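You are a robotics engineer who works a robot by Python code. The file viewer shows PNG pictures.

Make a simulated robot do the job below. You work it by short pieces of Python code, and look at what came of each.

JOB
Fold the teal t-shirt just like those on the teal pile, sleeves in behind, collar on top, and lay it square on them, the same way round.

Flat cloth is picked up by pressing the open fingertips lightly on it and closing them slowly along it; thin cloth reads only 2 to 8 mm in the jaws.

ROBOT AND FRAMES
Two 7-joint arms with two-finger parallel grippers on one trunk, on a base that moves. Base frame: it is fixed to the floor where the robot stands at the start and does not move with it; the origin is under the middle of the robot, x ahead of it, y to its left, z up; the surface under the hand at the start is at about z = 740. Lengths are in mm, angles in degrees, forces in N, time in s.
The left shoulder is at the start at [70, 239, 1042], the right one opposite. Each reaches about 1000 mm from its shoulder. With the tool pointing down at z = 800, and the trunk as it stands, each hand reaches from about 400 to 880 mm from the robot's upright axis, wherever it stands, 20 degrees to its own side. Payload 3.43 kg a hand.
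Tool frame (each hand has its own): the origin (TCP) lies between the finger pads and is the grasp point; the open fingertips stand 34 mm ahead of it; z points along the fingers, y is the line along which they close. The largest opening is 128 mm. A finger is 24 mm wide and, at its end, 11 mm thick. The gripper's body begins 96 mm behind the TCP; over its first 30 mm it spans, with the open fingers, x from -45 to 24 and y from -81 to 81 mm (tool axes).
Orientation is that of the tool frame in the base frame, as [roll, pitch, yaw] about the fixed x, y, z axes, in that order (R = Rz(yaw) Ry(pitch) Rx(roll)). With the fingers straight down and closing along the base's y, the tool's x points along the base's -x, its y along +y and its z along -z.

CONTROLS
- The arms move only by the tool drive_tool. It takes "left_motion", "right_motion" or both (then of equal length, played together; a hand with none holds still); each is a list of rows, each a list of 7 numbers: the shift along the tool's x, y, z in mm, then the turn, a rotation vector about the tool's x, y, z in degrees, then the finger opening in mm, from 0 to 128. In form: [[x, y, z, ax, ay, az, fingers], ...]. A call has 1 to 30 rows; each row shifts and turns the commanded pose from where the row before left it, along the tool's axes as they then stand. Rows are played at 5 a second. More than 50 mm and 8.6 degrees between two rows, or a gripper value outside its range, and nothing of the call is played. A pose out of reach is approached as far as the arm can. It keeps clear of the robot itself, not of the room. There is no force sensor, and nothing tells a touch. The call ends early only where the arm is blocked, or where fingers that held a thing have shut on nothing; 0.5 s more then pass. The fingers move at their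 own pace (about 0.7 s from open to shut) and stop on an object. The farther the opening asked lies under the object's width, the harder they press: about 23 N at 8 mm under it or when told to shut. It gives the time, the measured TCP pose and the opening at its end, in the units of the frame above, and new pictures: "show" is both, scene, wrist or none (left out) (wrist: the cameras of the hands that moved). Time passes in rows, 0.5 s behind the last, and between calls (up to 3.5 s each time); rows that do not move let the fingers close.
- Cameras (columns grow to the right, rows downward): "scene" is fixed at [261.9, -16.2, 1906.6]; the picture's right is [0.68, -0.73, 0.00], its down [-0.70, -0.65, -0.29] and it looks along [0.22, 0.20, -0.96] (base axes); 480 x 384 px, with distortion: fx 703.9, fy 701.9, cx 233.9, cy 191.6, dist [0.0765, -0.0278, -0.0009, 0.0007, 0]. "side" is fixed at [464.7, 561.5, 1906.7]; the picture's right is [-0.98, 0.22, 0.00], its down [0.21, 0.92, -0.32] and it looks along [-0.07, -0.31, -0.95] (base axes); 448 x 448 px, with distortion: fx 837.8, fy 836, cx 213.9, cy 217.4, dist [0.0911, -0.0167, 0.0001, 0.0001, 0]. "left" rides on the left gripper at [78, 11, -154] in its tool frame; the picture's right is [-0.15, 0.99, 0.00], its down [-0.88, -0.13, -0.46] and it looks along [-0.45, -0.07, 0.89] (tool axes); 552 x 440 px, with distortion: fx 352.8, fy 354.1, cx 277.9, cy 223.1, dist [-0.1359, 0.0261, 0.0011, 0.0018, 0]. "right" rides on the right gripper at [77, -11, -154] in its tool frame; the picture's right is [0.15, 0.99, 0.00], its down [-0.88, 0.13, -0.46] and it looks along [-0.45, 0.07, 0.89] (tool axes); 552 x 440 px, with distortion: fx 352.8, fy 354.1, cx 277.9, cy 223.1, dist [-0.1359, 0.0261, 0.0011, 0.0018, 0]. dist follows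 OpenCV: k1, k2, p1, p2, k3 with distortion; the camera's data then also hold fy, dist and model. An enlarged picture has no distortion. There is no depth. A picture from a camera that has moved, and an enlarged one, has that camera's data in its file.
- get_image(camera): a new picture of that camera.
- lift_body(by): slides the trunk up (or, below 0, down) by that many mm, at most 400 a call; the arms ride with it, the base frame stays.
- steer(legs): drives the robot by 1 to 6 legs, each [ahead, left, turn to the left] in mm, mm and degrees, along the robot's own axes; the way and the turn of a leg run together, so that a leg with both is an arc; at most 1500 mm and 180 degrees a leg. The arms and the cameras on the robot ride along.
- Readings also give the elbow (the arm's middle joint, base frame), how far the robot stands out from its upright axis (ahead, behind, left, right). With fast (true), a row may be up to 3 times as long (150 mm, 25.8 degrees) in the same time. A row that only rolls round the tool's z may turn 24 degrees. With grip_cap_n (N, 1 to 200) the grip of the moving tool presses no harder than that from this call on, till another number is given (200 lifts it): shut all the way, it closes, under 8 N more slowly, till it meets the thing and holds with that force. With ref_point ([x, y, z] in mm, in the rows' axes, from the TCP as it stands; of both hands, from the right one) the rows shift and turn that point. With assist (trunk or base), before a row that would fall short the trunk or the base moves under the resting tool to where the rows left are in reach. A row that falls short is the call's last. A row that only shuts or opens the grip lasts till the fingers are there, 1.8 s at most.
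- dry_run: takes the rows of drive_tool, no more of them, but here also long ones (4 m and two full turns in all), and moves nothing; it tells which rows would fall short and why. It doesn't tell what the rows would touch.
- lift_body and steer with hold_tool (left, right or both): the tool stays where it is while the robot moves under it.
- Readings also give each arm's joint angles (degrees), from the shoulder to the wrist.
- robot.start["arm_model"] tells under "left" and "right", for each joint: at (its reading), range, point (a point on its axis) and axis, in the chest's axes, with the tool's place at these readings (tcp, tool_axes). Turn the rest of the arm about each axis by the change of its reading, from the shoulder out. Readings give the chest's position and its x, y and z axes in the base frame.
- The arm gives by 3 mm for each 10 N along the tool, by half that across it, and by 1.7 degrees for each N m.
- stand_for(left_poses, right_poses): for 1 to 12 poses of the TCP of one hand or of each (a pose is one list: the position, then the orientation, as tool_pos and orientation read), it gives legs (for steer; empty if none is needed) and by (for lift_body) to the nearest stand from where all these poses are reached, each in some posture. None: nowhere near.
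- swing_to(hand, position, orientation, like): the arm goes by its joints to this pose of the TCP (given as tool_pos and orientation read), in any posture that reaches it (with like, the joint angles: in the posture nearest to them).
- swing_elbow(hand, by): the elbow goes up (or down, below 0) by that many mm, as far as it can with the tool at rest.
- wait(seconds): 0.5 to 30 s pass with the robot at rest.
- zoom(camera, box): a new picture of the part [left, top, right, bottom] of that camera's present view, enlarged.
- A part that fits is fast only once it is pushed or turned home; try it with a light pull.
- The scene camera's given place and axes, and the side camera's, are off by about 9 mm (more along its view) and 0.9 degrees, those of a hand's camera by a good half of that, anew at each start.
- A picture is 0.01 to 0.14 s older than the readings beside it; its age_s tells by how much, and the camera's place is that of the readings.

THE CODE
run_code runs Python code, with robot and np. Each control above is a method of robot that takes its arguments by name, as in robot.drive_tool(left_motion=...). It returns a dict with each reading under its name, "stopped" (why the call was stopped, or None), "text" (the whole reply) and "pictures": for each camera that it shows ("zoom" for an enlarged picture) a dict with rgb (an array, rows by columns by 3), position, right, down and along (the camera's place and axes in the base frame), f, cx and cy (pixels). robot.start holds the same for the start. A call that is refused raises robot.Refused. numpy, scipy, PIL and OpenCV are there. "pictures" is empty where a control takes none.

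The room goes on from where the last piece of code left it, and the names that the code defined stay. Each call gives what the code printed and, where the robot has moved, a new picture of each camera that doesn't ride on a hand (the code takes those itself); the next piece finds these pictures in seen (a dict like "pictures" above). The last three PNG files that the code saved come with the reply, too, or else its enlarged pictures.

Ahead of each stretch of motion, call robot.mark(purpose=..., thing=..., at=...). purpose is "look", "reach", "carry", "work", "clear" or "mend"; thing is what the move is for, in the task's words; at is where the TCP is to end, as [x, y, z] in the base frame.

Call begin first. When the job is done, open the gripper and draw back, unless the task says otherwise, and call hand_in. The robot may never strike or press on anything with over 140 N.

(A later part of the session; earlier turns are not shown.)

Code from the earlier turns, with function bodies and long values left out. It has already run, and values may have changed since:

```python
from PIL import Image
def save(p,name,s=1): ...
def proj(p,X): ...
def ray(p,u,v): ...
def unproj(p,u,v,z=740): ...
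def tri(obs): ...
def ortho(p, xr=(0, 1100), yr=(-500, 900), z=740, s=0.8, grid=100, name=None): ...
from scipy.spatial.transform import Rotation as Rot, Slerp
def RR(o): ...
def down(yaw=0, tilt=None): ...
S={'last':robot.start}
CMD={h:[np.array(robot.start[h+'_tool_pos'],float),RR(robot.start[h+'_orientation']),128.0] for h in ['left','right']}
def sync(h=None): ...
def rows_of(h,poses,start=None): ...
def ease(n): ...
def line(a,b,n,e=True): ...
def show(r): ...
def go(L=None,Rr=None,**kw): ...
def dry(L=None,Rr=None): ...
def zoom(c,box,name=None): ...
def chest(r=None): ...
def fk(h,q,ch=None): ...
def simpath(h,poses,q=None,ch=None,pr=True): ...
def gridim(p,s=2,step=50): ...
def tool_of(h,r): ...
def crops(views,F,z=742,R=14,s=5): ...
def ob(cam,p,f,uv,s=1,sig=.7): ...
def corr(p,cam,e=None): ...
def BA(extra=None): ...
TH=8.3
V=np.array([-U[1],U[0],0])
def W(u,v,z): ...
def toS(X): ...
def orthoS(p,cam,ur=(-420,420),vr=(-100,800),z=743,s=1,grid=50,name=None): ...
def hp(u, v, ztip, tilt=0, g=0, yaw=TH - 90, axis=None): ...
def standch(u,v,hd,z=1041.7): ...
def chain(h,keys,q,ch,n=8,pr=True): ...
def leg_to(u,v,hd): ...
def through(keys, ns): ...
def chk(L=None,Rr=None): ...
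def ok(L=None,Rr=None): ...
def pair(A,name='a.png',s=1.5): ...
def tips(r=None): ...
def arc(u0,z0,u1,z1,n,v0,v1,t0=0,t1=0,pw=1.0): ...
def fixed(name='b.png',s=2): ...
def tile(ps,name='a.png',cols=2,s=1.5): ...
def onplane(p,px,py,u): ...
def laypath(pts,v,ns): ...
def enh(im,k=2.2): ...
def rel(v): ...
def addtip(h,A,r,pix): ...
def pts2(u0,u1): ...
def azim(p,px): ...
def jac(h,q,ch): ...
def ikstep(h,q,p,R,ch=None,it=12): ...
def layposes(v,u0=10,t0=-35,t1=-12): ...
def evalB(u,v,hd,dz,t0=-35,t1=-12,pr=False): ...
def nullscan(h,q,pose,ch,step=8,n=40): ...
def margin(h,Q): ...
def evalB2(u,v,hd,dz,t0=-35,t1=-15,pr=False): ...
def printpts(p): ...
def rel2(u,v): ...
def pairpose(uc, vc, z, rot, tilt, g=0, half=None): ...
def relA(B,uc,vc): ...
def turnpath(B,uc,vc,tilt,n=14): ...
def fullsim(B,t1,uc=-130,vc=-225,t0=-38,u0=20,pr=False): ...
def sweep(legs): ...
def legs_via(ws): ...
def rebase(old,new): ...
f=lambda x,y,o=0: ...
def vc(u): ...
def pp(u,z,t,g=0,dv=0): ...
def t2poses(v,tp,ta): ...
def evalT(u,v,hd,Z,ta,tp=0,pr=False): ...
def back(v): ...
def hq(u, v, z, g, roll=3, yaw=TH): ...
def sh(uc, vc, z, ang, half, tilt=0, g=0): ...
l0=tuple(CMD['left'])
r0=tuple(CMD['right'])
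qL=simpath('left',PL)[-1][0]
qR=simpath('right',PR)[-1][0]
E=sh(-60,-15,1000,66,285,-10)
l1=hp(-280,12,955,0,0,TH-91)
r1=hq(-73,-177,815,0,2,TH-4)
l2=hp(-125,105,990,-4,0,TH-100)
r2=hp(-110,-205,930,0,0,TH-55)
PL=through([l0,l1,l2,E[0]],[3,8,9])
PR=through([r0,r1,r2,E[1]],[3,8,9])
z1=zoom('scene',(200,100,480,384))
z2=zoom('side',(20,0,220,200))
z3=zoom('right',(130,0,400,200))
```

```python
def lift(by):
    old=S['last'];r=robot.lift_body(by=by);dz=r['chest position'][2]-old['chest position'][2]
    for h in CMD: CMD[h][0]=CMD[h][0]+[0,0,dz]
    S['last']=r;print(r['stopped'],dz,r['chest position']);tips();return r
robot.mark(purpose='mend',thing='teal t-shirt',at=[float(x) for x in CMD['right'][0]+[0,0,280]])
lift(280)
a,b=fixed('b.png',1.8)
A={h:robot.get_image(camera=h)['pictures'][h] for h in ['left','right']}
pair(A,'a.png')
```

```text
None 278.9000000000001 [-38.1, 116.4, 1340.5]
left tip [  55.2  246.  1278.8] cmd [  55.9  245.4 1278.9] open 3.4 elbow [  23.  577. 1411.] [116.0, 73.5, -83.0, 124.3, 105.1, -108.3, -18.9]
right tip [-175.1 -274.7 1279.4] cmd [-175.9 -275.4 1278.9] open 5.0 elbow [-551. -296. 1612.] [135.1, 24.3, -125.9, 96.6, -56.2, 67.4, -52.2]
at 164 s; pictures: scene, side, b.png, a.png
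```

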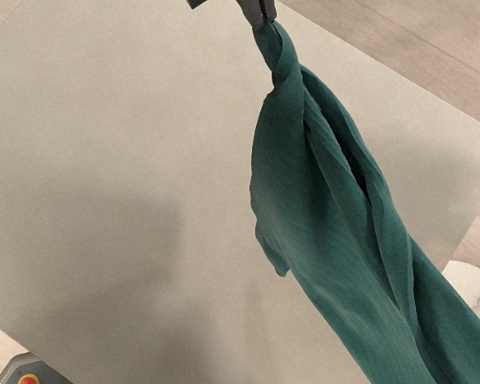

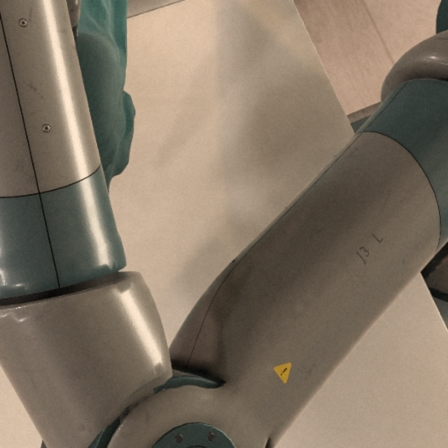

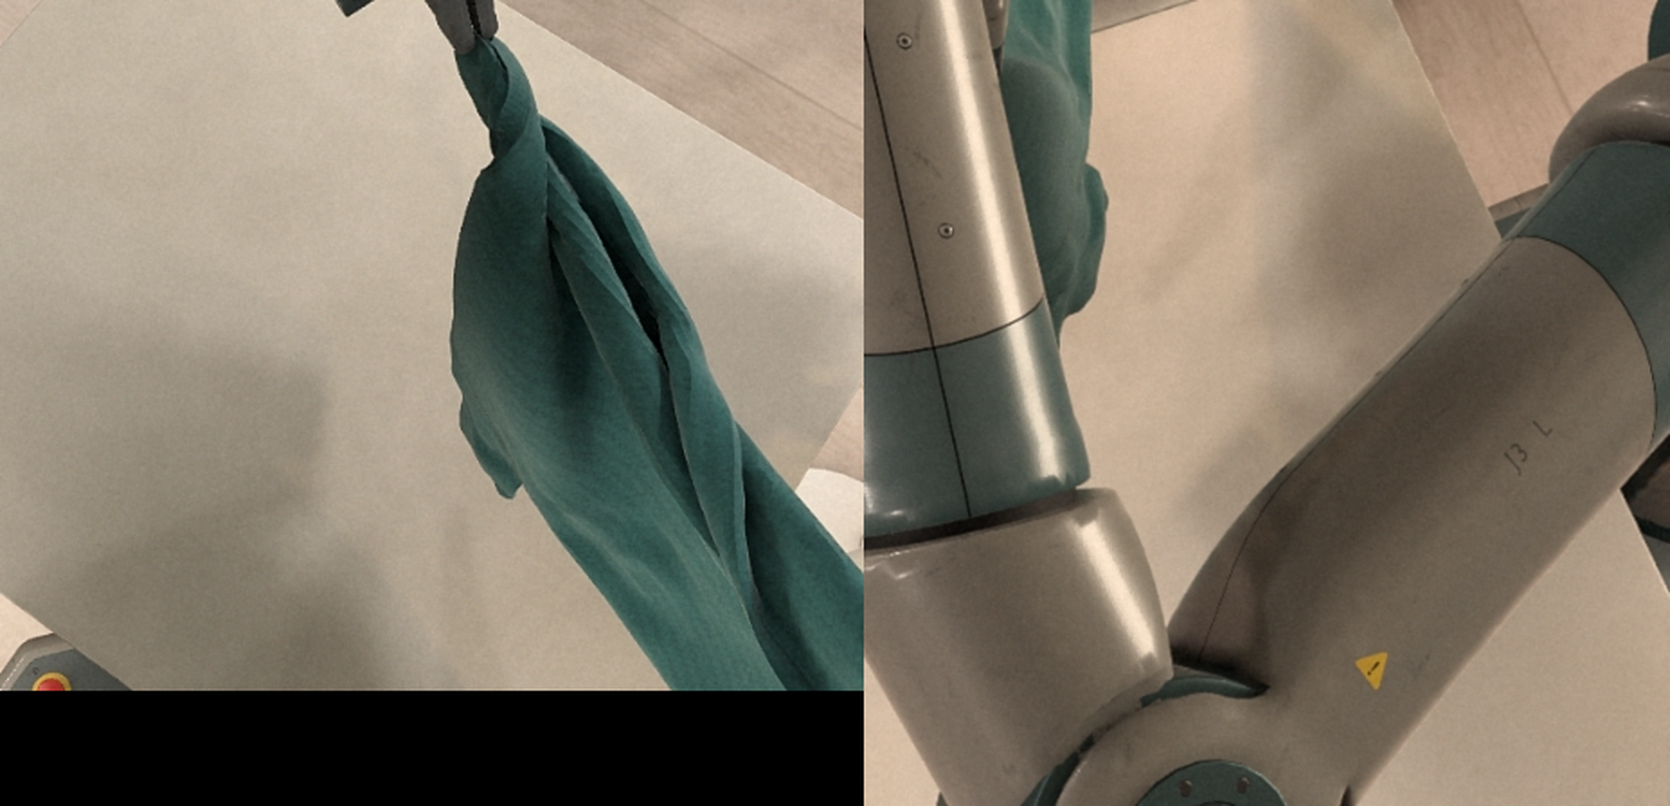

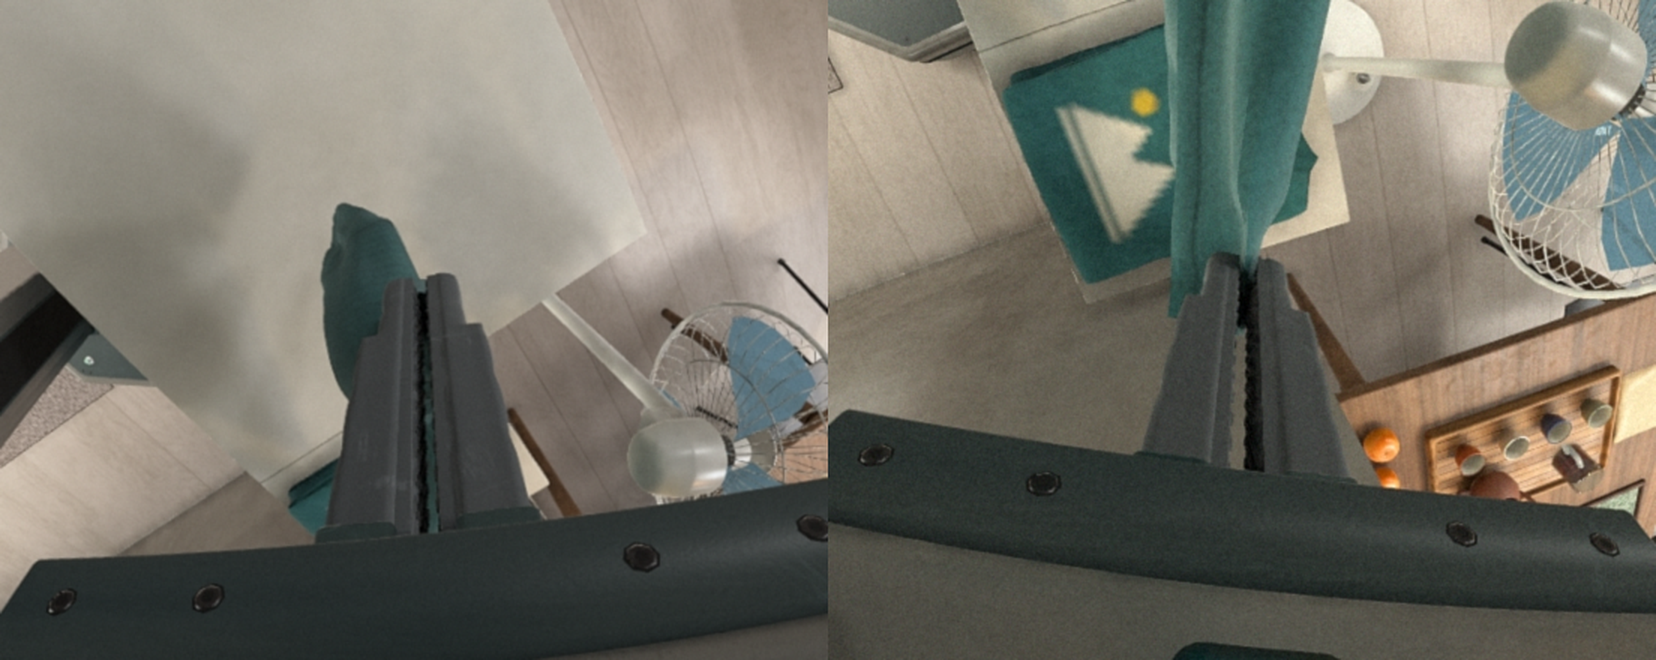

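```python
legs=legs_via([(-605,330,0)]);print(legs);sweep(legs)
old=S['last']
robot.mark(purpose='mend',thing='teal t-shirt',at=[float(x) for x in W(30,204,1313)])
r=robot.steer(legs=legs);S['last']=r;rebase(old,r);print(r['stopped'],r['robot x, y, heading'],toS([*r['robot x, y, heading'][:2],0]));tips()
A={h:robot.get_image(camera=h)['pictures'][h] for h in ['left','right']}
pair(A,'a.png')
```

```text
[[-73.95943481216995, 67.91710518062344, 42.2]]
[-563.  254.] -37 [-131. -225.] [-504. -281.] 380.0
[-566.  267.] -32 [ -91. -171.] [-458. -261.] 360.0
[-570.  279.] -26 [ -57. -113.] [-414. -237.] 358.0
[-575.  290.] -21 [-28. -53.] [-372. -209.] 374.0
[-581.  301.] -16 [-5. 10.] [-333. -177.] 406.0
[-588.  311.] -11 [12. 74.] [-297. -142.] 451.0
[-596.  321.] -5 [ 23. 140.] [-265. -103.] 504.0
[-605.  330.] 0 [ 29. 207.] [-236.  -62.] 563.0
None [-97.8, 199.6, 8.4] [-602.48593858  329.26923597    0.        ]
left tip [-153.8  749.1 1279.4] cmd [-148.1  747.2 1278.9] open 3.4 elbow [-400.  970. 1411.] [116.0, 73.6, -82.9, 124.3, 105.1, -108.4, -19.0]
right tip [  28.   209.7 1280.4] cmd [  30.9  206.1 1278.9] open 5.0 elbow [-236.  -61. 1613.] [135.3, 24.3, -125.9, 96.8, -56.4, 67.2, -51.9]
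at 167 s; pictures: scene, side, a.png
```

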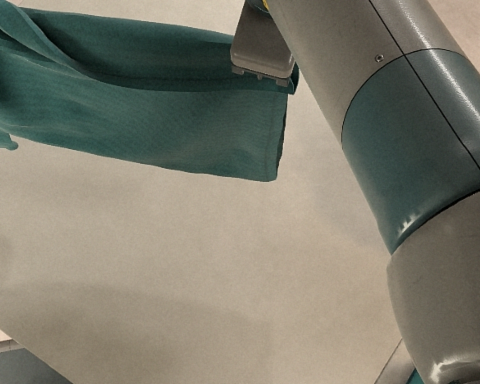

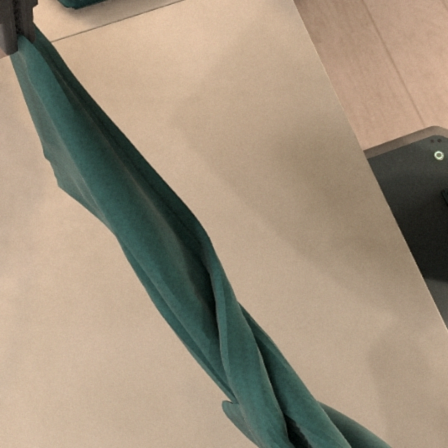

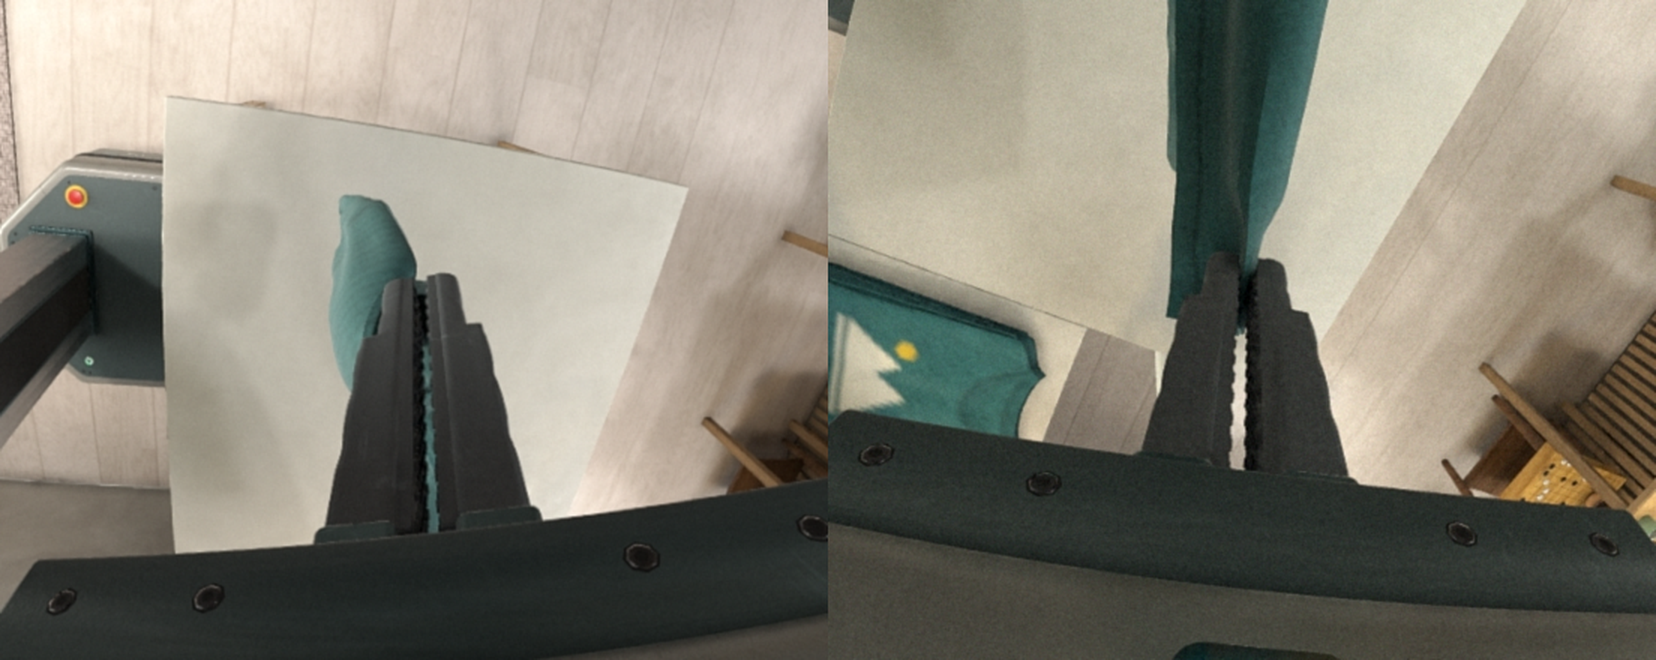

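```python
sync()
robot.mark(purpose='mend',thing='teal t-shirt',at=[float(x) for x in W(340,35,1315)])
r=robot.swing_elbow(hand='right',by=-190);S['last']=r;print(r['stopped']);tips()
def shy(uc,vc,z,ang,half,tilt,psi):
    L_,R_=sh(uc,vc,z,ang,half,tilt)
    tip=L_[0]+34*L_[1].apply([0,0,1]);RL=L_[1]*Rot.from_euler('z',-psi,degrees=True)
    return (tip-34*RL.apply([0,0,1]),RL,0),R_
l0=tuple(CMD['left']);r0=tuple(CMD['right'])
K=[shy(130,400,1300,98,288,-25,-45),shy(360,335,1295,90,295,-43,-92)]
PL=through([l0]+[k[0] for k in K],[8,9]);PR=through([r0]+[k[1] for k in K],[8,9])
chk(PL,PR);print([int(np.linalg.norm(a_[0]+34*a_[1].apply([0,0,1])-b_[0]-34*b_[1].apply([0,0,1]))) for a_,b_ in zip(PL,PR)])
ok(PL,PR)
```

```text
None
left tip [-153.1  748.1 1279.3] cmd [-153.8  749.1 1279.4] open 3.4 elbow [-401.  970. 1411.] [116.0, 73.6, -82.9, 124.4, 105.2, -108.4, -19.0]
right tip [  28.9  208.5 1279.8] cmd [  28.   209.7 1280.4] open 5.0 elbow [-151.  -92. 1418.] [100.0, 29.4, -71.8, 96.9, -86.3, 105.2, -39.1]
left 17 step 31.1 7.6 elbow v 725.0 962.0 q [ 101.   26.  -87.   48.   74. -107. -157.] [115.  71. -83. 121. 102. -63. -28.]
right 17 step 22.8 2.3 elbow v -121.0 -60.0 q [  96.   25.  -74.   49. -116.   68.  -66.] [100.  34. -72.  95. -88. 104. -41.]
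[569, 569, 570, 571, 572, 573, 574, 576, 577, 578, 580, 582, 584, 585, 587, 588, 590]
every row is in reach
at 169 s; pictures: scene, side
```

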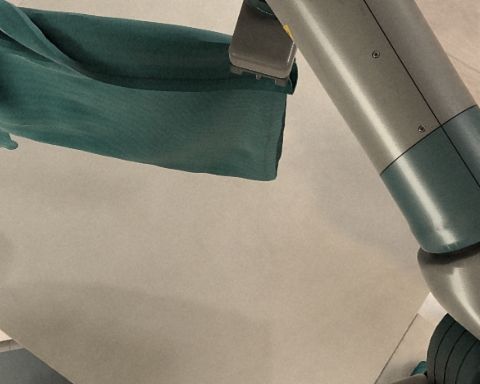

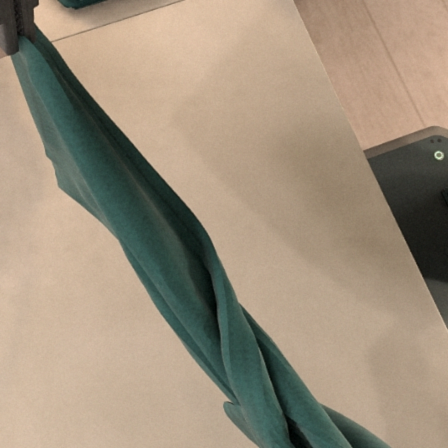

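```python
r=go(PL,PR,show='wrist');tips();A=r['pictures'];pair(A,'a.png')
a,b=fixed('b.png',1.8)
```

```text
time 175.2; stopped None; left_tool_pos [789.0, 632.7, 1319.4]; left_orientation [-178.3, -42.8, 6.0]; left_opening 3.4; right_tool_pos [874.7, 48.4, 1319.6]; right_orientation [137.0, 0.2, 98.5]; right_opening 5.0; 
left tip [ 360.7  629.9 1294.5] cmd [ 360.  630. 1295.] open 3.4 elbow [-145.  732. 1421.] [101.2, 26.5, -86.7, 49.9, 74.3, -63.4, -155.6]
right tip [ 361.2   39.3 1294.7] cmd [ 360.   40. 1295.] open 5.0 elbow [-137.  -69. 1402.] [97.6, 26.0, -77.2, 50.9, -113.3, 67.4, -64.1]
at 176 s; pictures: scene, side, a.png, b.png
```

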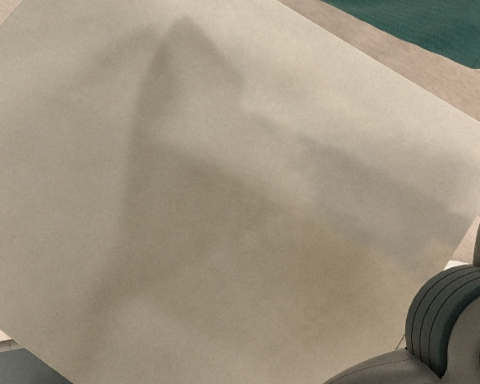

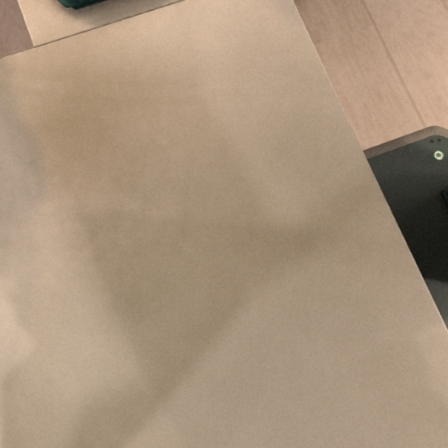

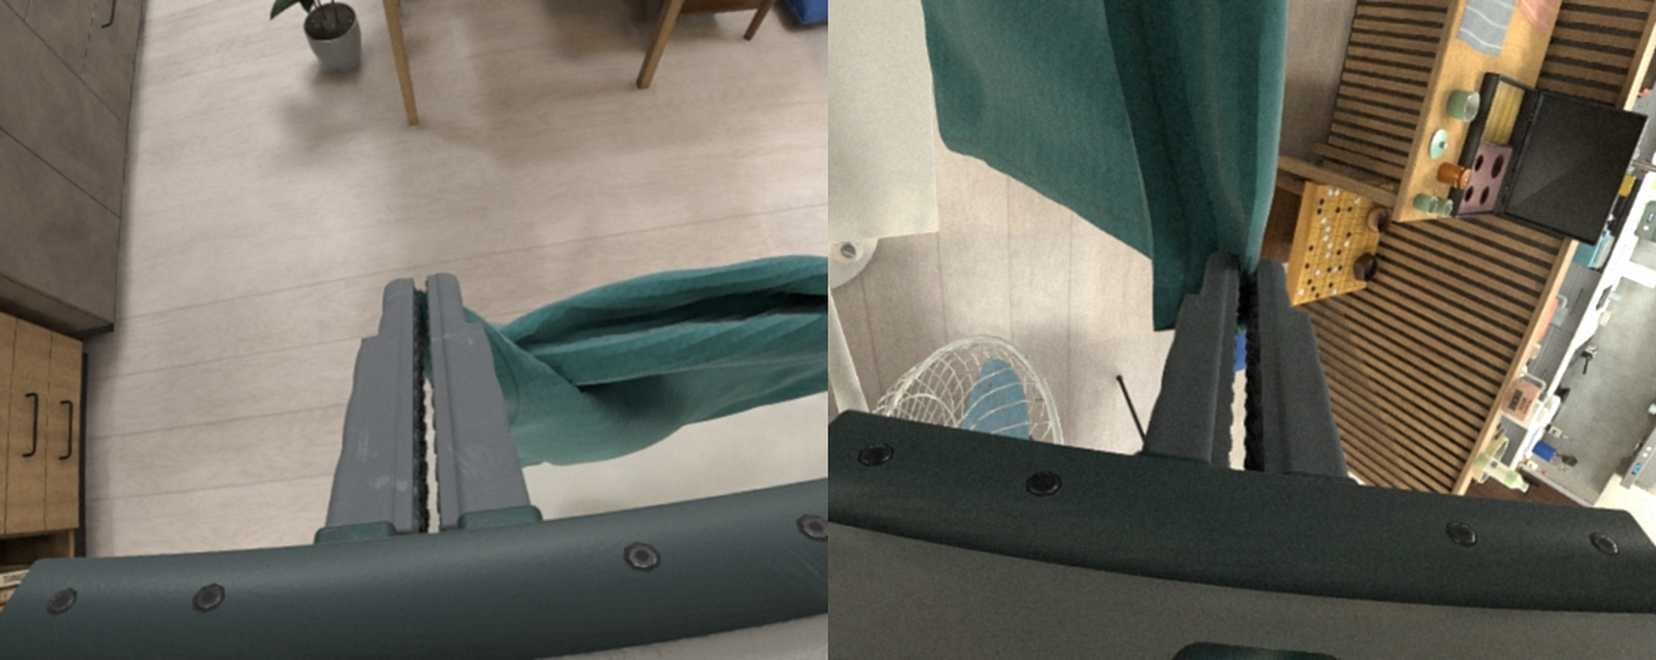

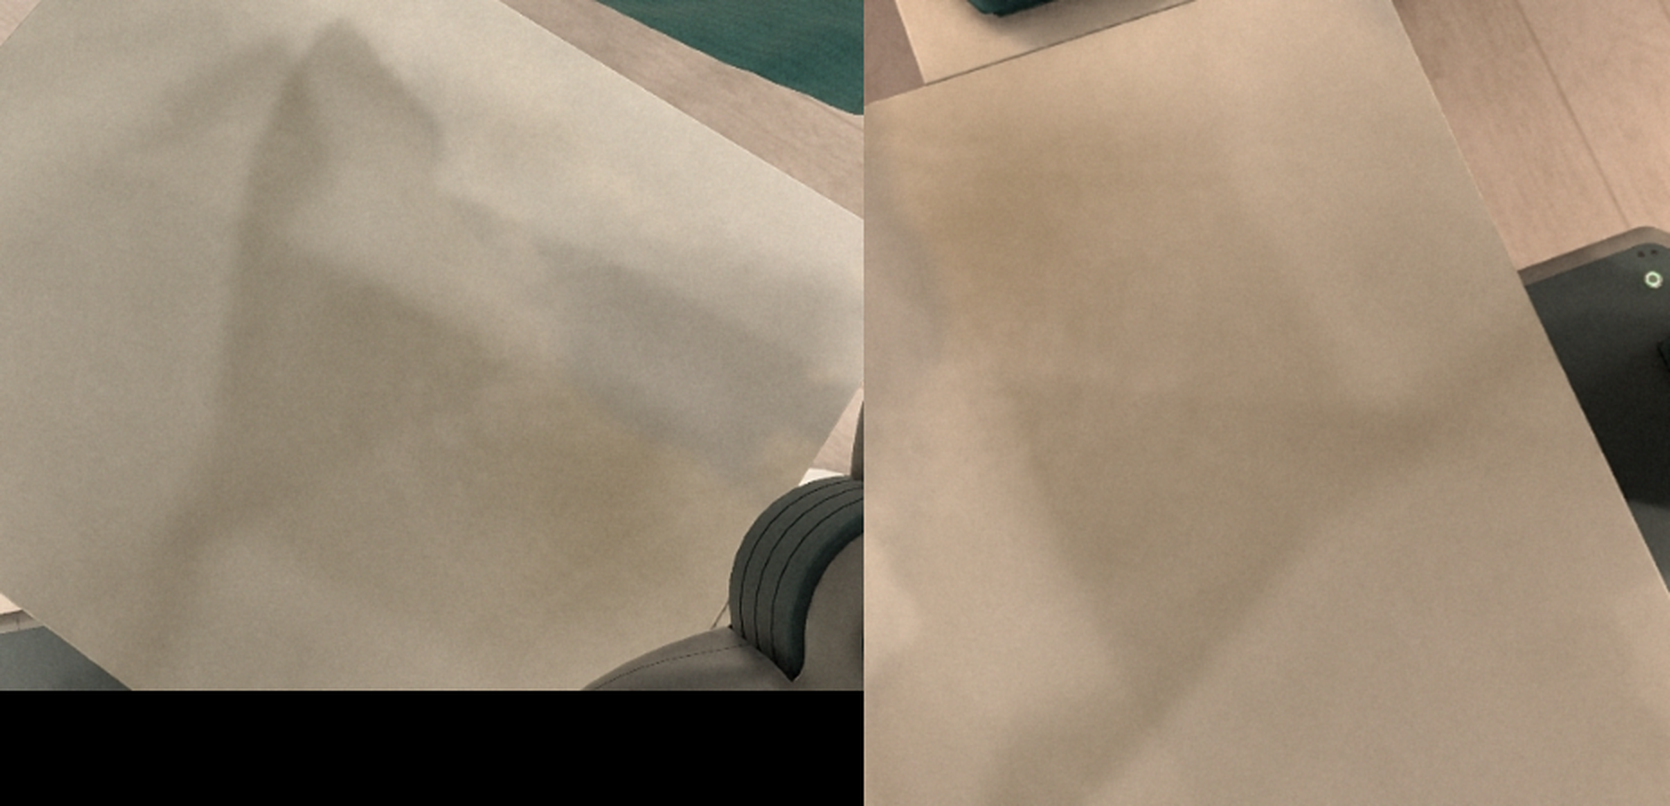

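```python
l0=tuple(CMD['left']);r0=tuple(CMD['right'])
K=[shy(305,335,1225,90,296,-42,-100),shy(150,335,1075,90,298,-37,-120),shy(-20,335,930,90,299,-30,-140),shy(-160,335,822,90,300,-22,-150),shy(-265,335,760,90,300,-15,-158)]
ns=[5,7,7,6,5]
PL=through([l0]+[k[0] for k in K],ns);PR=through([r0]+[k[1] for k in K],ns)
chk(PL,PR)
if ok(PL,PR):
    robot.mark(purpose='mend',thing='teal t-shirt',at=[float(x) for x in K[-1][1][0]])
    r=go(PL,PR,show='wrist');tips();A=r['pictures'];pair(A,'a.png')
    a,b=fixed('b.png',1.8)
```

```text
left 30 step 33.2 3.3 elbow v 741.0 925.0 q [  58.   28. -124.   53.   14.  -65. -155.] [ 100.   60.  -87.  132.   74.  -62. -146.]
right 30 step 33.2 1.4 elbow v -271.0 -78.0 q [  41.   27. -102.   54. -164.   67.  -62.] [  97.   61.  -78.  132. -114.   71.    0.]
every row is in reach
time 184.2; stopped None; left_tool_pos [184.0, 548.8, 792.4]; left_orientation [-165.8, -5.6, -60.4]; left_opening 3.4; right_tool_pos [271.3, -43.7, 792.0]; right_orientation [164.8, -0.2, 98.3]; right_opening 5.0; 
left tip [-264.3  634.2  759.6] cmd [-265.  635.  760.] open 3.4 elbow [-336.  922. 1199.] [58.6, 58.9, -124.1, 131.8, 13.9, -65.1, -146.9]
right tip [-263.5   35.4  759.2] cmd [-265.   35.  760.] open 5.0 elbow [-386. -271. 1158.] [39.8, 61.3, -100.4, 132.1, -163.7, 69.6, -0.4]
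at 184 s; pictures: scene, side, a.png, b.png
```

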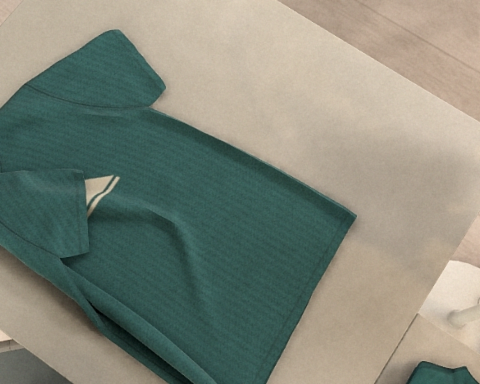

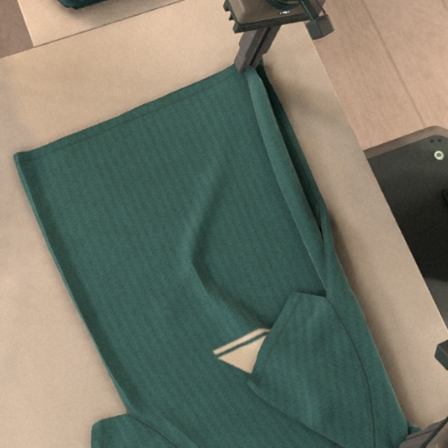

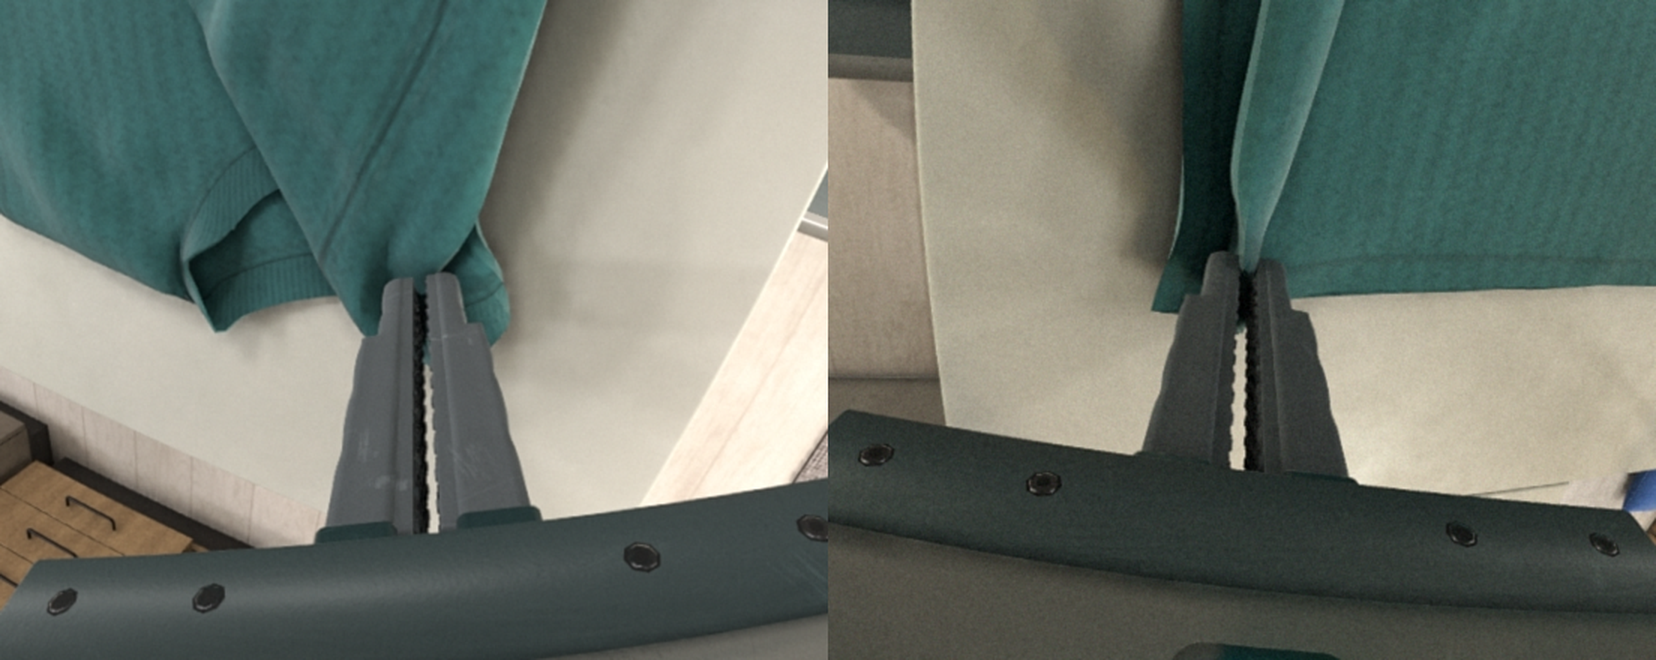

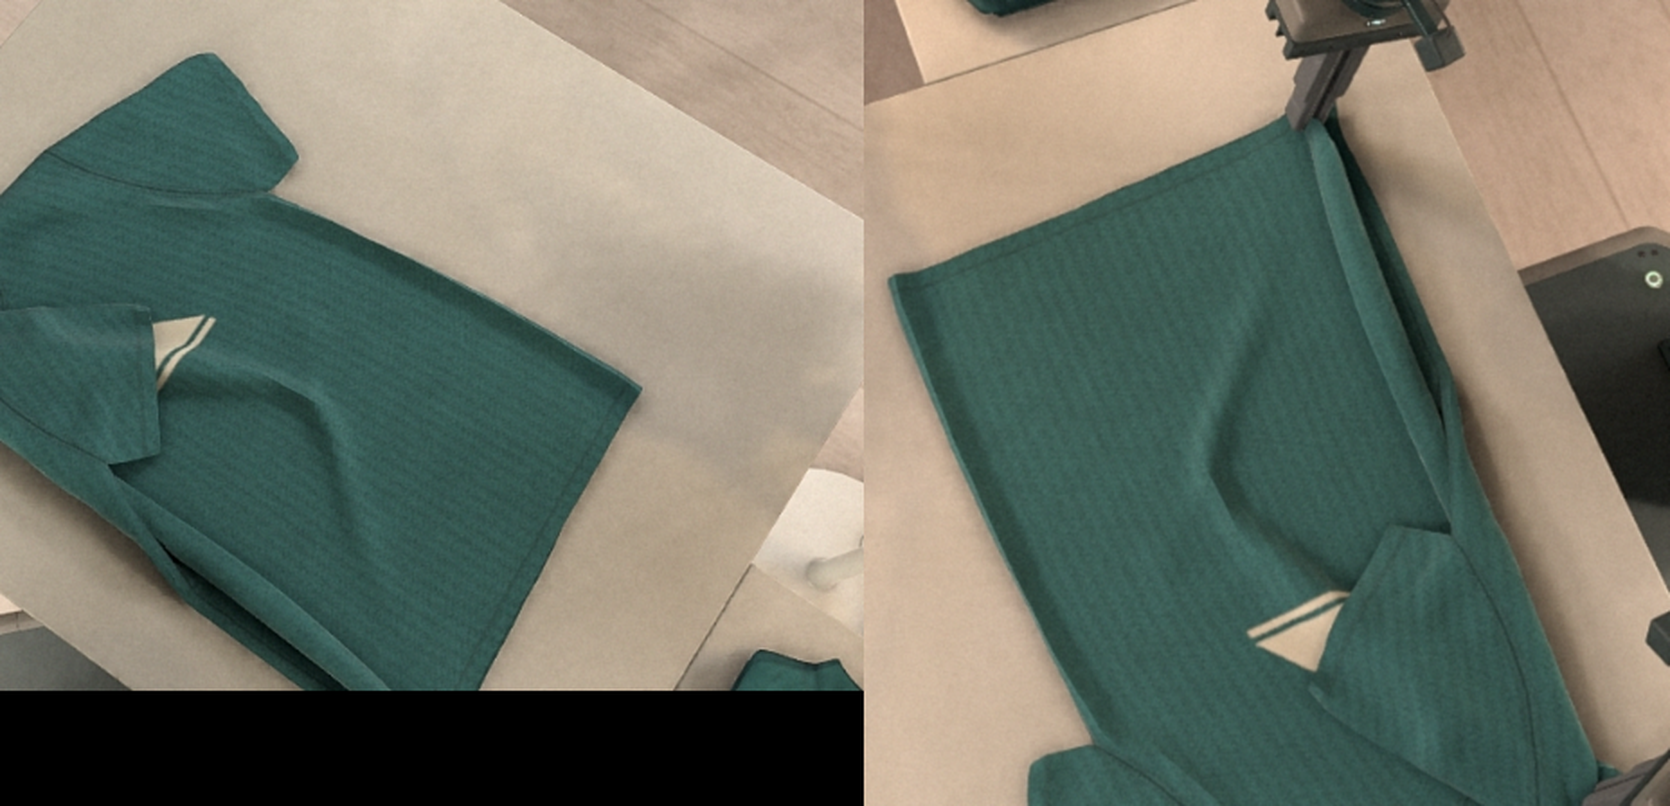

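```python
i1=orthoS(a,'scene',ur=(-380,380),vr=(-60,780),z=744,s=1.1,grid=50)
i2=orthoS(b,'side',ur=(-380,380),vr=(-60,780),z=744,s=1.1,grid=50)
Image.fromarray(np.hstack([i1,i2])).save('o.png')
orthoS(A['left'],'left',ur=(-330,60),vr=(480,760),z=744,s=2.5,grid=20,name='z.png');
```

```text
at 184 s; pictures: o.png, z.png
```

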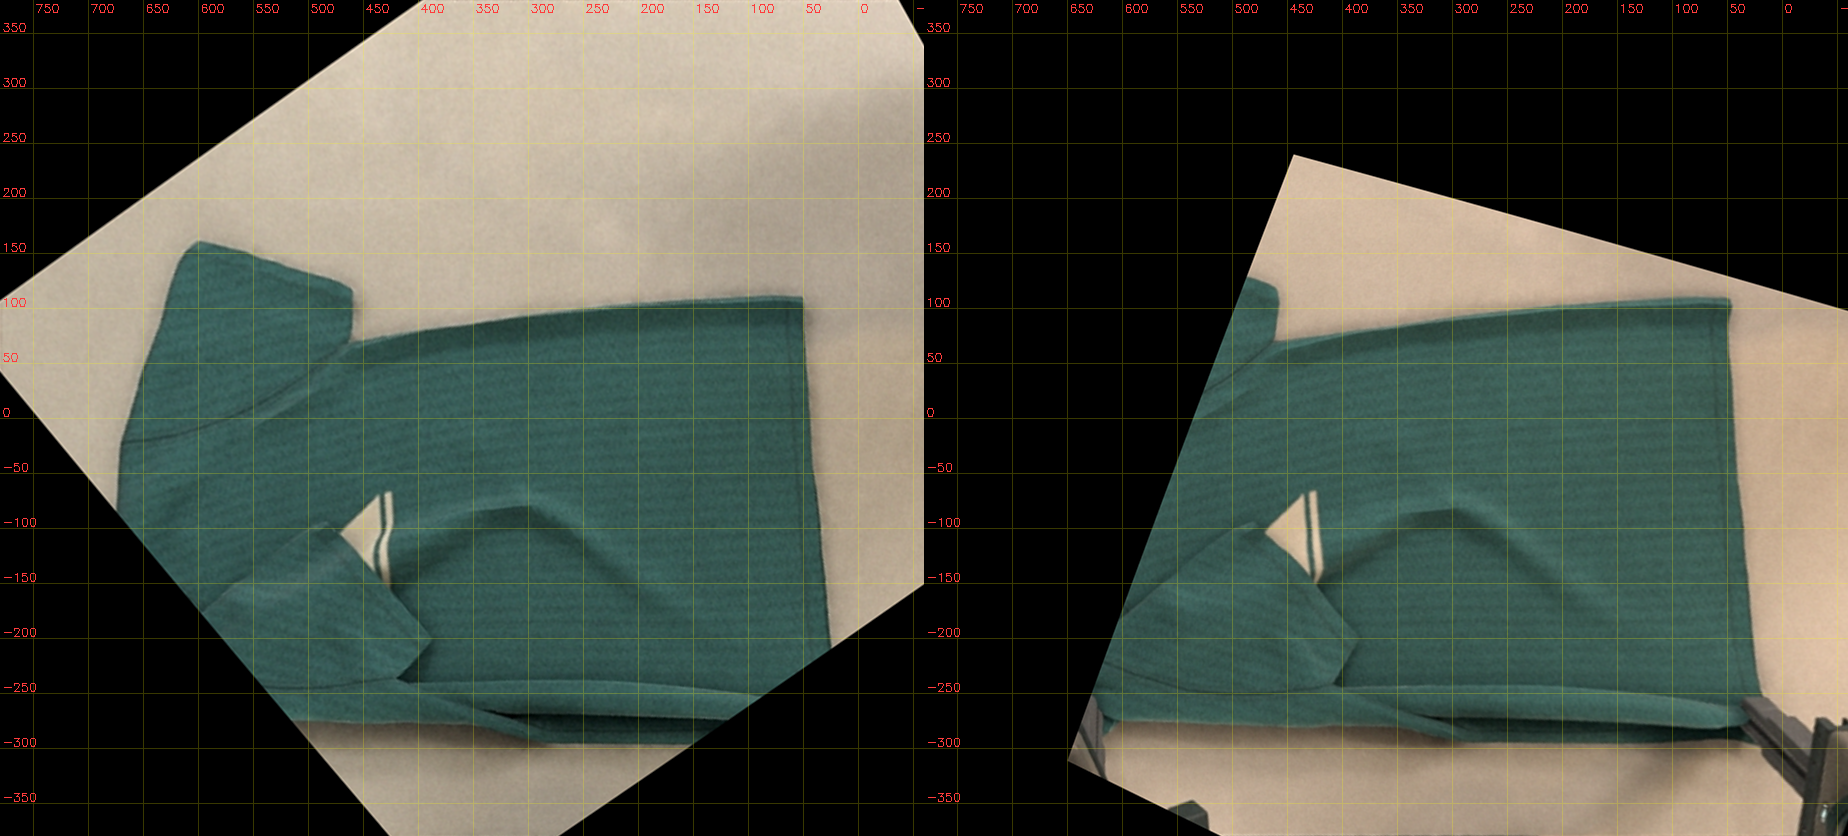

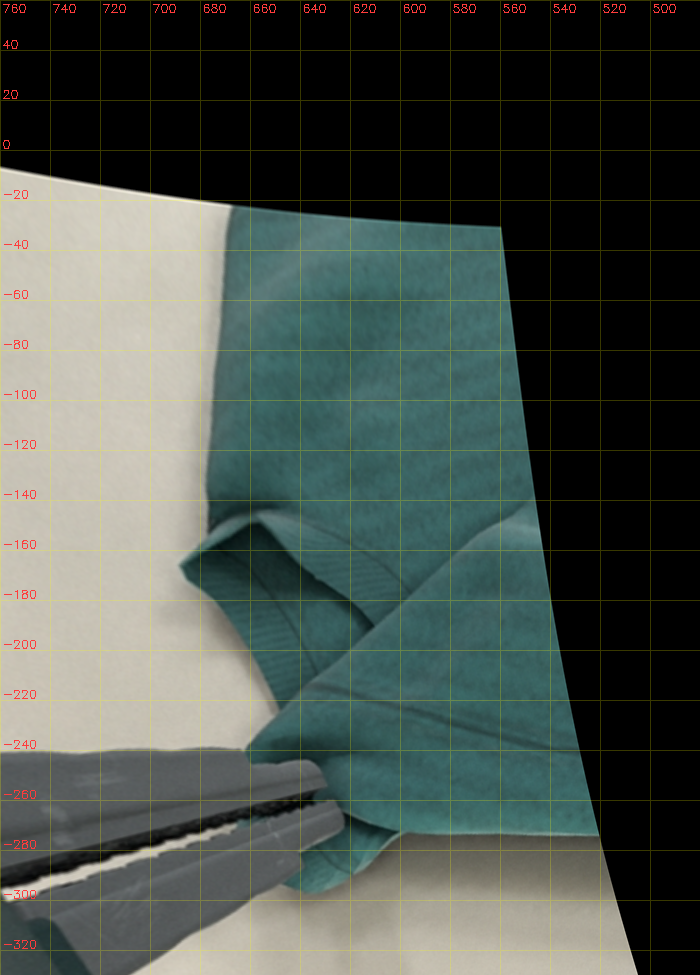

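```python
qL0=np.array([95,45,-85,95,80,-85,-40.]);qR0=np.array([95,45,-80,95,-90,90,-40.])
def best(h,pose,ch,q0):
    p,R,_=fk(h,q0,ch);o=simpath(h,line((p,Rot.from_matrix(R),0),pose,10),q0,ch,False);q=o[-1][0]
    e=np.linalg.norm(fk(h,q,ch)[0]-pose[0])
    return q,e,margin(h,q)
for zc in (1150,1220,1280,1340):
    print('chest',zc)
    for su,u,z,t in [(-602,-160,1275,-25),(-602,-120,1275,-25),(-602,-100,1275,-35),(-602,-50,738,0),(-572,200,752,10),(-572,230,752,5),(-560,200,752,12)]:
        ch=standch(su,330,TH,zc);K=sh(u,340,z,90,316,t)
        ql,el,ml=best('left',K[0],ch,qL0);qr,er,mr=best('right',K[1],ch,qR0)
        print('  ',su,u,z,t,'L',ql.round(),round(el),round(ml),'R',qr.round(),round(er),round(mr))
```

```text
chest 1150
   -602 -160 1275 -25 L [ 128.   59.  -68.  118.  114. -115.  -23.] 0 0 R [127.  55. -66. 118. -66. 115. -21.] 0 0
   -602 -120 1275 -25 L [ 126.   57.  -70.  113.  109. -114.  -28.] 0 1 R [124.  53. -68. 113. -71. 114. -25.] 0 1
   -602 -100 1275 -35 L [ 125.   59.  -69.  119.  101. -108.  -28.] 0 7 R [123.  56. -67. 119. -80. 109. -25.] 0 6
   -602 -50 738 0 L [ 76.  55. -94. 108.  78. -78. -36.] 0 33 R [  75.   53.  -92.  108. -103.   80.  -34.] 0 33
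   -572 200 752 10 L [ 80.  16. -91.  21.  91. -90. -84.] 0 1 R [ 80.  13. -89.  19. -91.  90. -84.] 0 -1
   -572 230 752 5 L [ 80.  12. -89.  13.  89. -85. -89.] 2 -7 R [ 80.   8. -88.   7. -92.  85. -91.] 4 -13
   -560 200 752 12 L [ 80.  18. -91.  25.  91. -91. -83.] 0 5 R [ 80.  15. -90.  23. -90.  92. -82.] 0 3
chest 1220
   -602 -160 1275 -25 L [ 123.   63.  -69.  128.  111. -109.  -21.] 0 6 R [121.  60. -67. 128. -69. 110. -18.] 0 5
   -602 -120 1275 -25 L [ 120.   61.  -71.  123.  106. -108.  -25.] 0 7 R [119.  58. -69. 123. -75. 109. -22.] 0 6
   -602 -100 1275 -35 L [ 119.   64.  -71.  129.   97. -103.  -24.] 0 12 R [117.  60. -69. 129. -83. 104. -22.] 0 11
   -602 -50 738 0 L [ 70.  53. -96. 103.  73. -71. -36.] 0 38 R [  69.   51.  -94.  103. -108.   74.  -35.] 0 38
   -572 200 752 10 L [ 75.  17. -91.  24.  90. -85. -83.] 17 4 R [ 75.  15. -90.  23. -91.  85. -82.] 18 3
   -572 230 752 5 L [ 75.  12. -89.  12.  89. -80. -89.] 18 -8 R [ 75.   7. -88.   6. -92.  80. -91.] 20 -14
   -560 200 752 12 L [ 75.  18. -91.  26.  91. -86. -82.] 16 6 R [ 74.  16. -90.  25. -91.  87. -81.] 17 5
chest 1280
   -602 -160 1275 -25 L [ 117.   67.  -71.  135.  106. -104.  -19.] 0 6 R [115.  63. -69. 136. -74. 105. -16.] 0 5
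   -602 -120 1275 -25 L [ 115.   65.  -73.  130.  101. -103.  -23.] 0 11 R [113.  61. -71. 130. -79. 104. -20.] 0 11
   -602 -100 1275 -35 L [114.  67. -73. 136.  92. -98. -22.] 0 5 R [112.  63. -71. 136. -89.  99. -19.] 0 5
   -602 -50 738 0 L [ 65.  50. -98.  97.  70. -66. -37.] 0 44 R [  64.   48.  -96.   97. -111.   68.  -36.] 0 44
   -572 200 752 10 L [ 70.   6. -89.  -1.  91. -81. -97.] 34 -21 R [ 70.   4. -89.  -1. -91.  81. -95.] 35 -21
   -572 230 752 5 L [ 70.   4. -87.  -5.  90. -76. -99.] 44 -25 R [ 70.   2. -87.  -5. -92.  76. -98.] 45 -25
   -560 200 752 12 L [ 70.   7. -90.   0.  91. -82. -96.] 31 -20 R [ 70.   5. -89.   0. -90.  83. -95.] 32 -20
chest 1340
   -602 -160 1275 -25 L [111.  70. -74. 142.  99. -99. -18.] 0 -1 R [109.  66. -72. 142. -81. 100. -14.] 0 -1
   -602 -120 1275 -25 L [109.  68. -76. 136.  95. -98. -21.] 0 5 R [107.  64. -74. 136. -85.  99. -18.] 0 5
   -602 -100 1275 -35 L [107.  70. -76. 141.  84. -93. -20.] 0 0 R [105.  66. -74. 141. -96.  95. -17.] 0 0
   -602 -50 738 0 L [ 61.  47. -99.  90.  68. -61. -39.] 0 48 R [  60.   45.  -97.   90. -114.   63.  -38.] 0 50
   -572 200 752 10 L [ 66.  12. -90.  13.  90. -76. -89.] 54 -7 R [ 66.  11. -89.  15. -92.  77. -86.] 56 -5
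   -572 230 752 5 L [ 66.  10. -89.   8.  90. -72. -92.] 60 -12 R [ 66.   8. -88.   8. -92.  72. -91.] 61 -12
   -560 200 752 12 L [ 66.  14. -91.  18.  90. -78. -86.] 53 -2 R [ 66.  13. -90.  19. -91.  79. -84.] 55 -1
at 184 s; pictures: none, as the robot has not moved
```

```python
l0=tuple(CMD['left']);r0=tuple(CMD['right'])
def withg(p,g): return (p[0],p[1],g)
Ka=shy(-267,335,762,90,300,-14,-157);Kb=shy(-268,335,800,90,300,-12,-146)
Lm=hp(-200,645,915,-5,50,TH-165);Le=hp(-100,653,950,0,50,TH-78)
Rm=hp(-150,50,915,-6,50,TH-88);Re=hp(-5,65,950,0,50,TH-85)
# split the left turn in parts under 180 deg
PL=through([l0,withg(Ka[0],20),withg(Kb[0],34),Lm,Le],[2,3,10,12])
PR=through([r0,withg(Ka[1],22),withg(Kb[1],36),Rm,Re],[2,3,10,12])
chk(PL,PR)
if ok(PL,PR):
    robot.mark(purpose='reach',thing='teal t-shirt',at=[float(x) for x in Re[0]])
    r=go(PL,PR,show='wrist');tips();A=r['pictures'];pair(A,'a.png')
```

```text
left 27 step 15.9 8.0 elbow v 920.0 948.0 q [  59.   59. -124.  117.   15.  -82. -147.] [ 74.  67. -90. 140.  77. -64. -19.]
right 27 step 20.2 0.7 elbow v -281.0 -194.0 q [  40.   45. -100.  101. -162.   70.  -39.] [  74.   64.  -86.  140. -102.   85.   -1.]
every row is in reach
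time 190.3; stopped None; left_tool_pos [352.5, 592.2, 983.5]; left_orientation [-179.9, 0.0, 110.4]; left_opening 50.2; right_tool_pos [532.0, 24.4, 983.5]; right_orientation [179.9, -0.2, 103.3]; right_opening 49.0; 
left tip [-100.3  652.7  949.5] cmd [-100.  653.  950.] open 50.2 elbow [-301.  923. 1274.] [74.2, 59.8, -89.4, 118.6, 76.6, -82.3, -18.4]
right tip [ -4.5  65.1 949.5] cmd [ -5.  65. 950.] open 49.0 elbow [-223. -197. 1260.] [75.2, 46.3, -87.0, 102.0, -101.7, 84.3, -38.8]
at 190 s; pictures: scene, side, a.png
```

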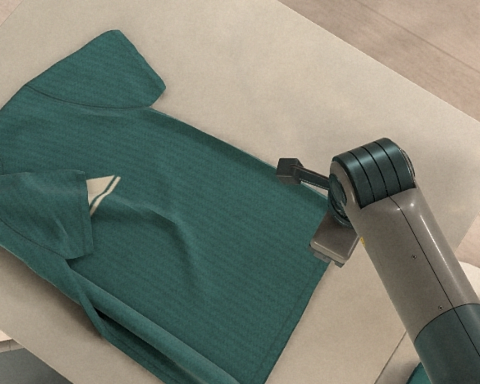

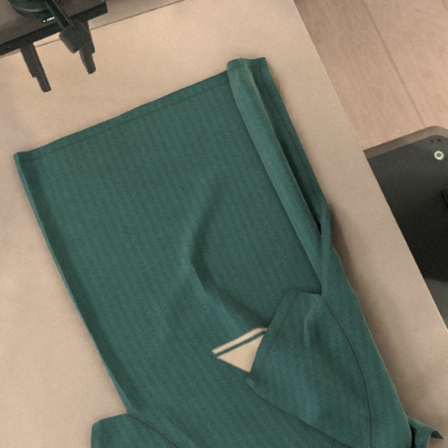

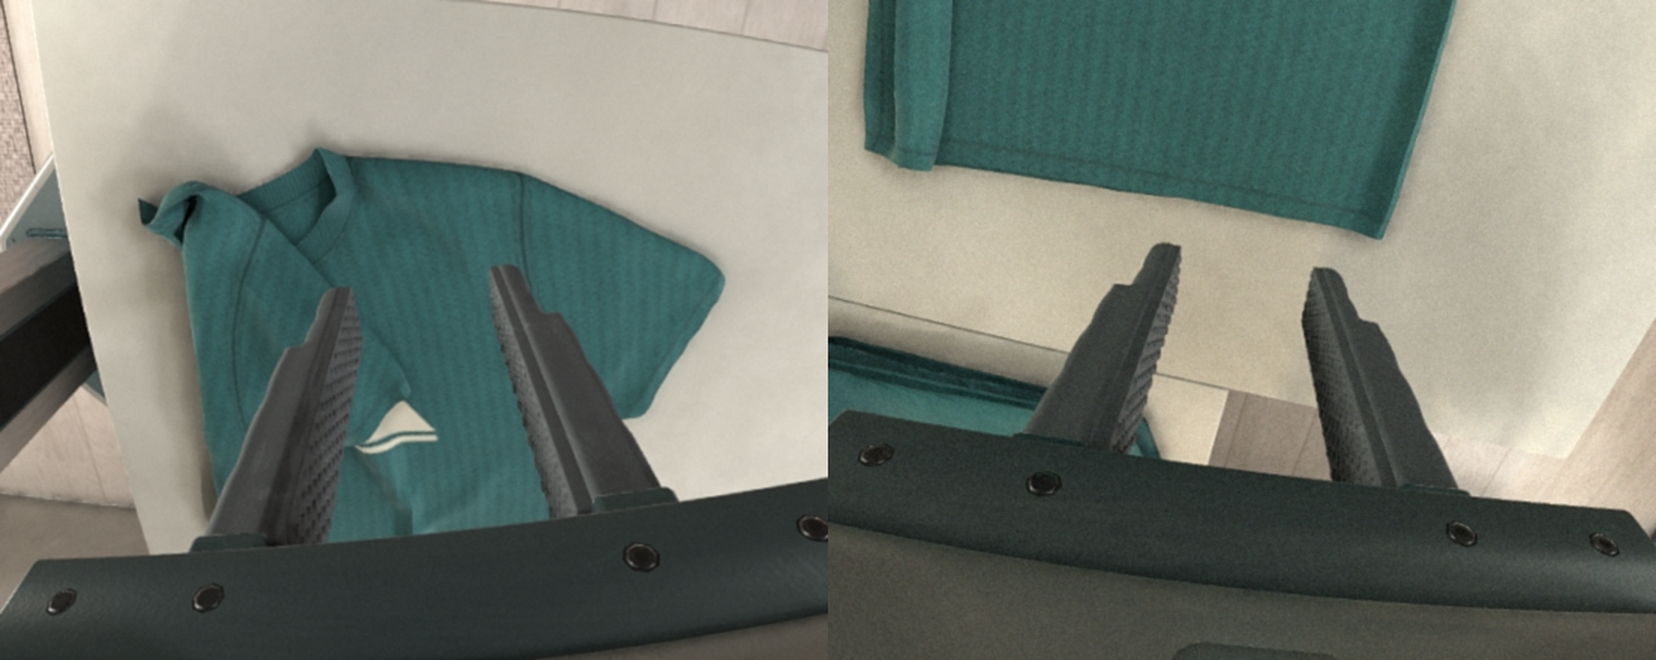

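```python
A0=A
robot.mark(purpose='reach',thing='teal t-shirt',at=[float(x) for x in W(0,65,772)])
lift(-125)
A={h:robot.get_image(camera=h)['pictures'][h] for h in ['left','right']}
pair(A,'a.png')
i1=orthoS(A['left'],'left',ur=(-230,70),vr=(540,740),z=743,s=3.2,grid=20)
i2=orthoS(A['right'],'right',ur=(-150,150),vr=(-10,190),z=743,s=3.2,grid=20)
Image.fromarray(np.hstack([i1,i2])).save('o.png')
```

```text
None -124.0 [-93.6, 200.0, 1215.6]
left tip [-99.8 652.5 824.9] cmd [-100.  653.  826.] open 50.2 elbow [-300.  922. 1150.] [74.2, 59.7, -89.5, 118.6, 76.5, -82.2, -18.5]
right tip [ -4.3  64.8 825.2] cmd [ -5.  65. 826.] open 49.0 elbow [-222. -197. 1137.] [75.4, 46.3, -87.2, 102.0, -101.6, 84.1, -38.8]
at 192 s; pictures: scene, side, a.png, o.png
```

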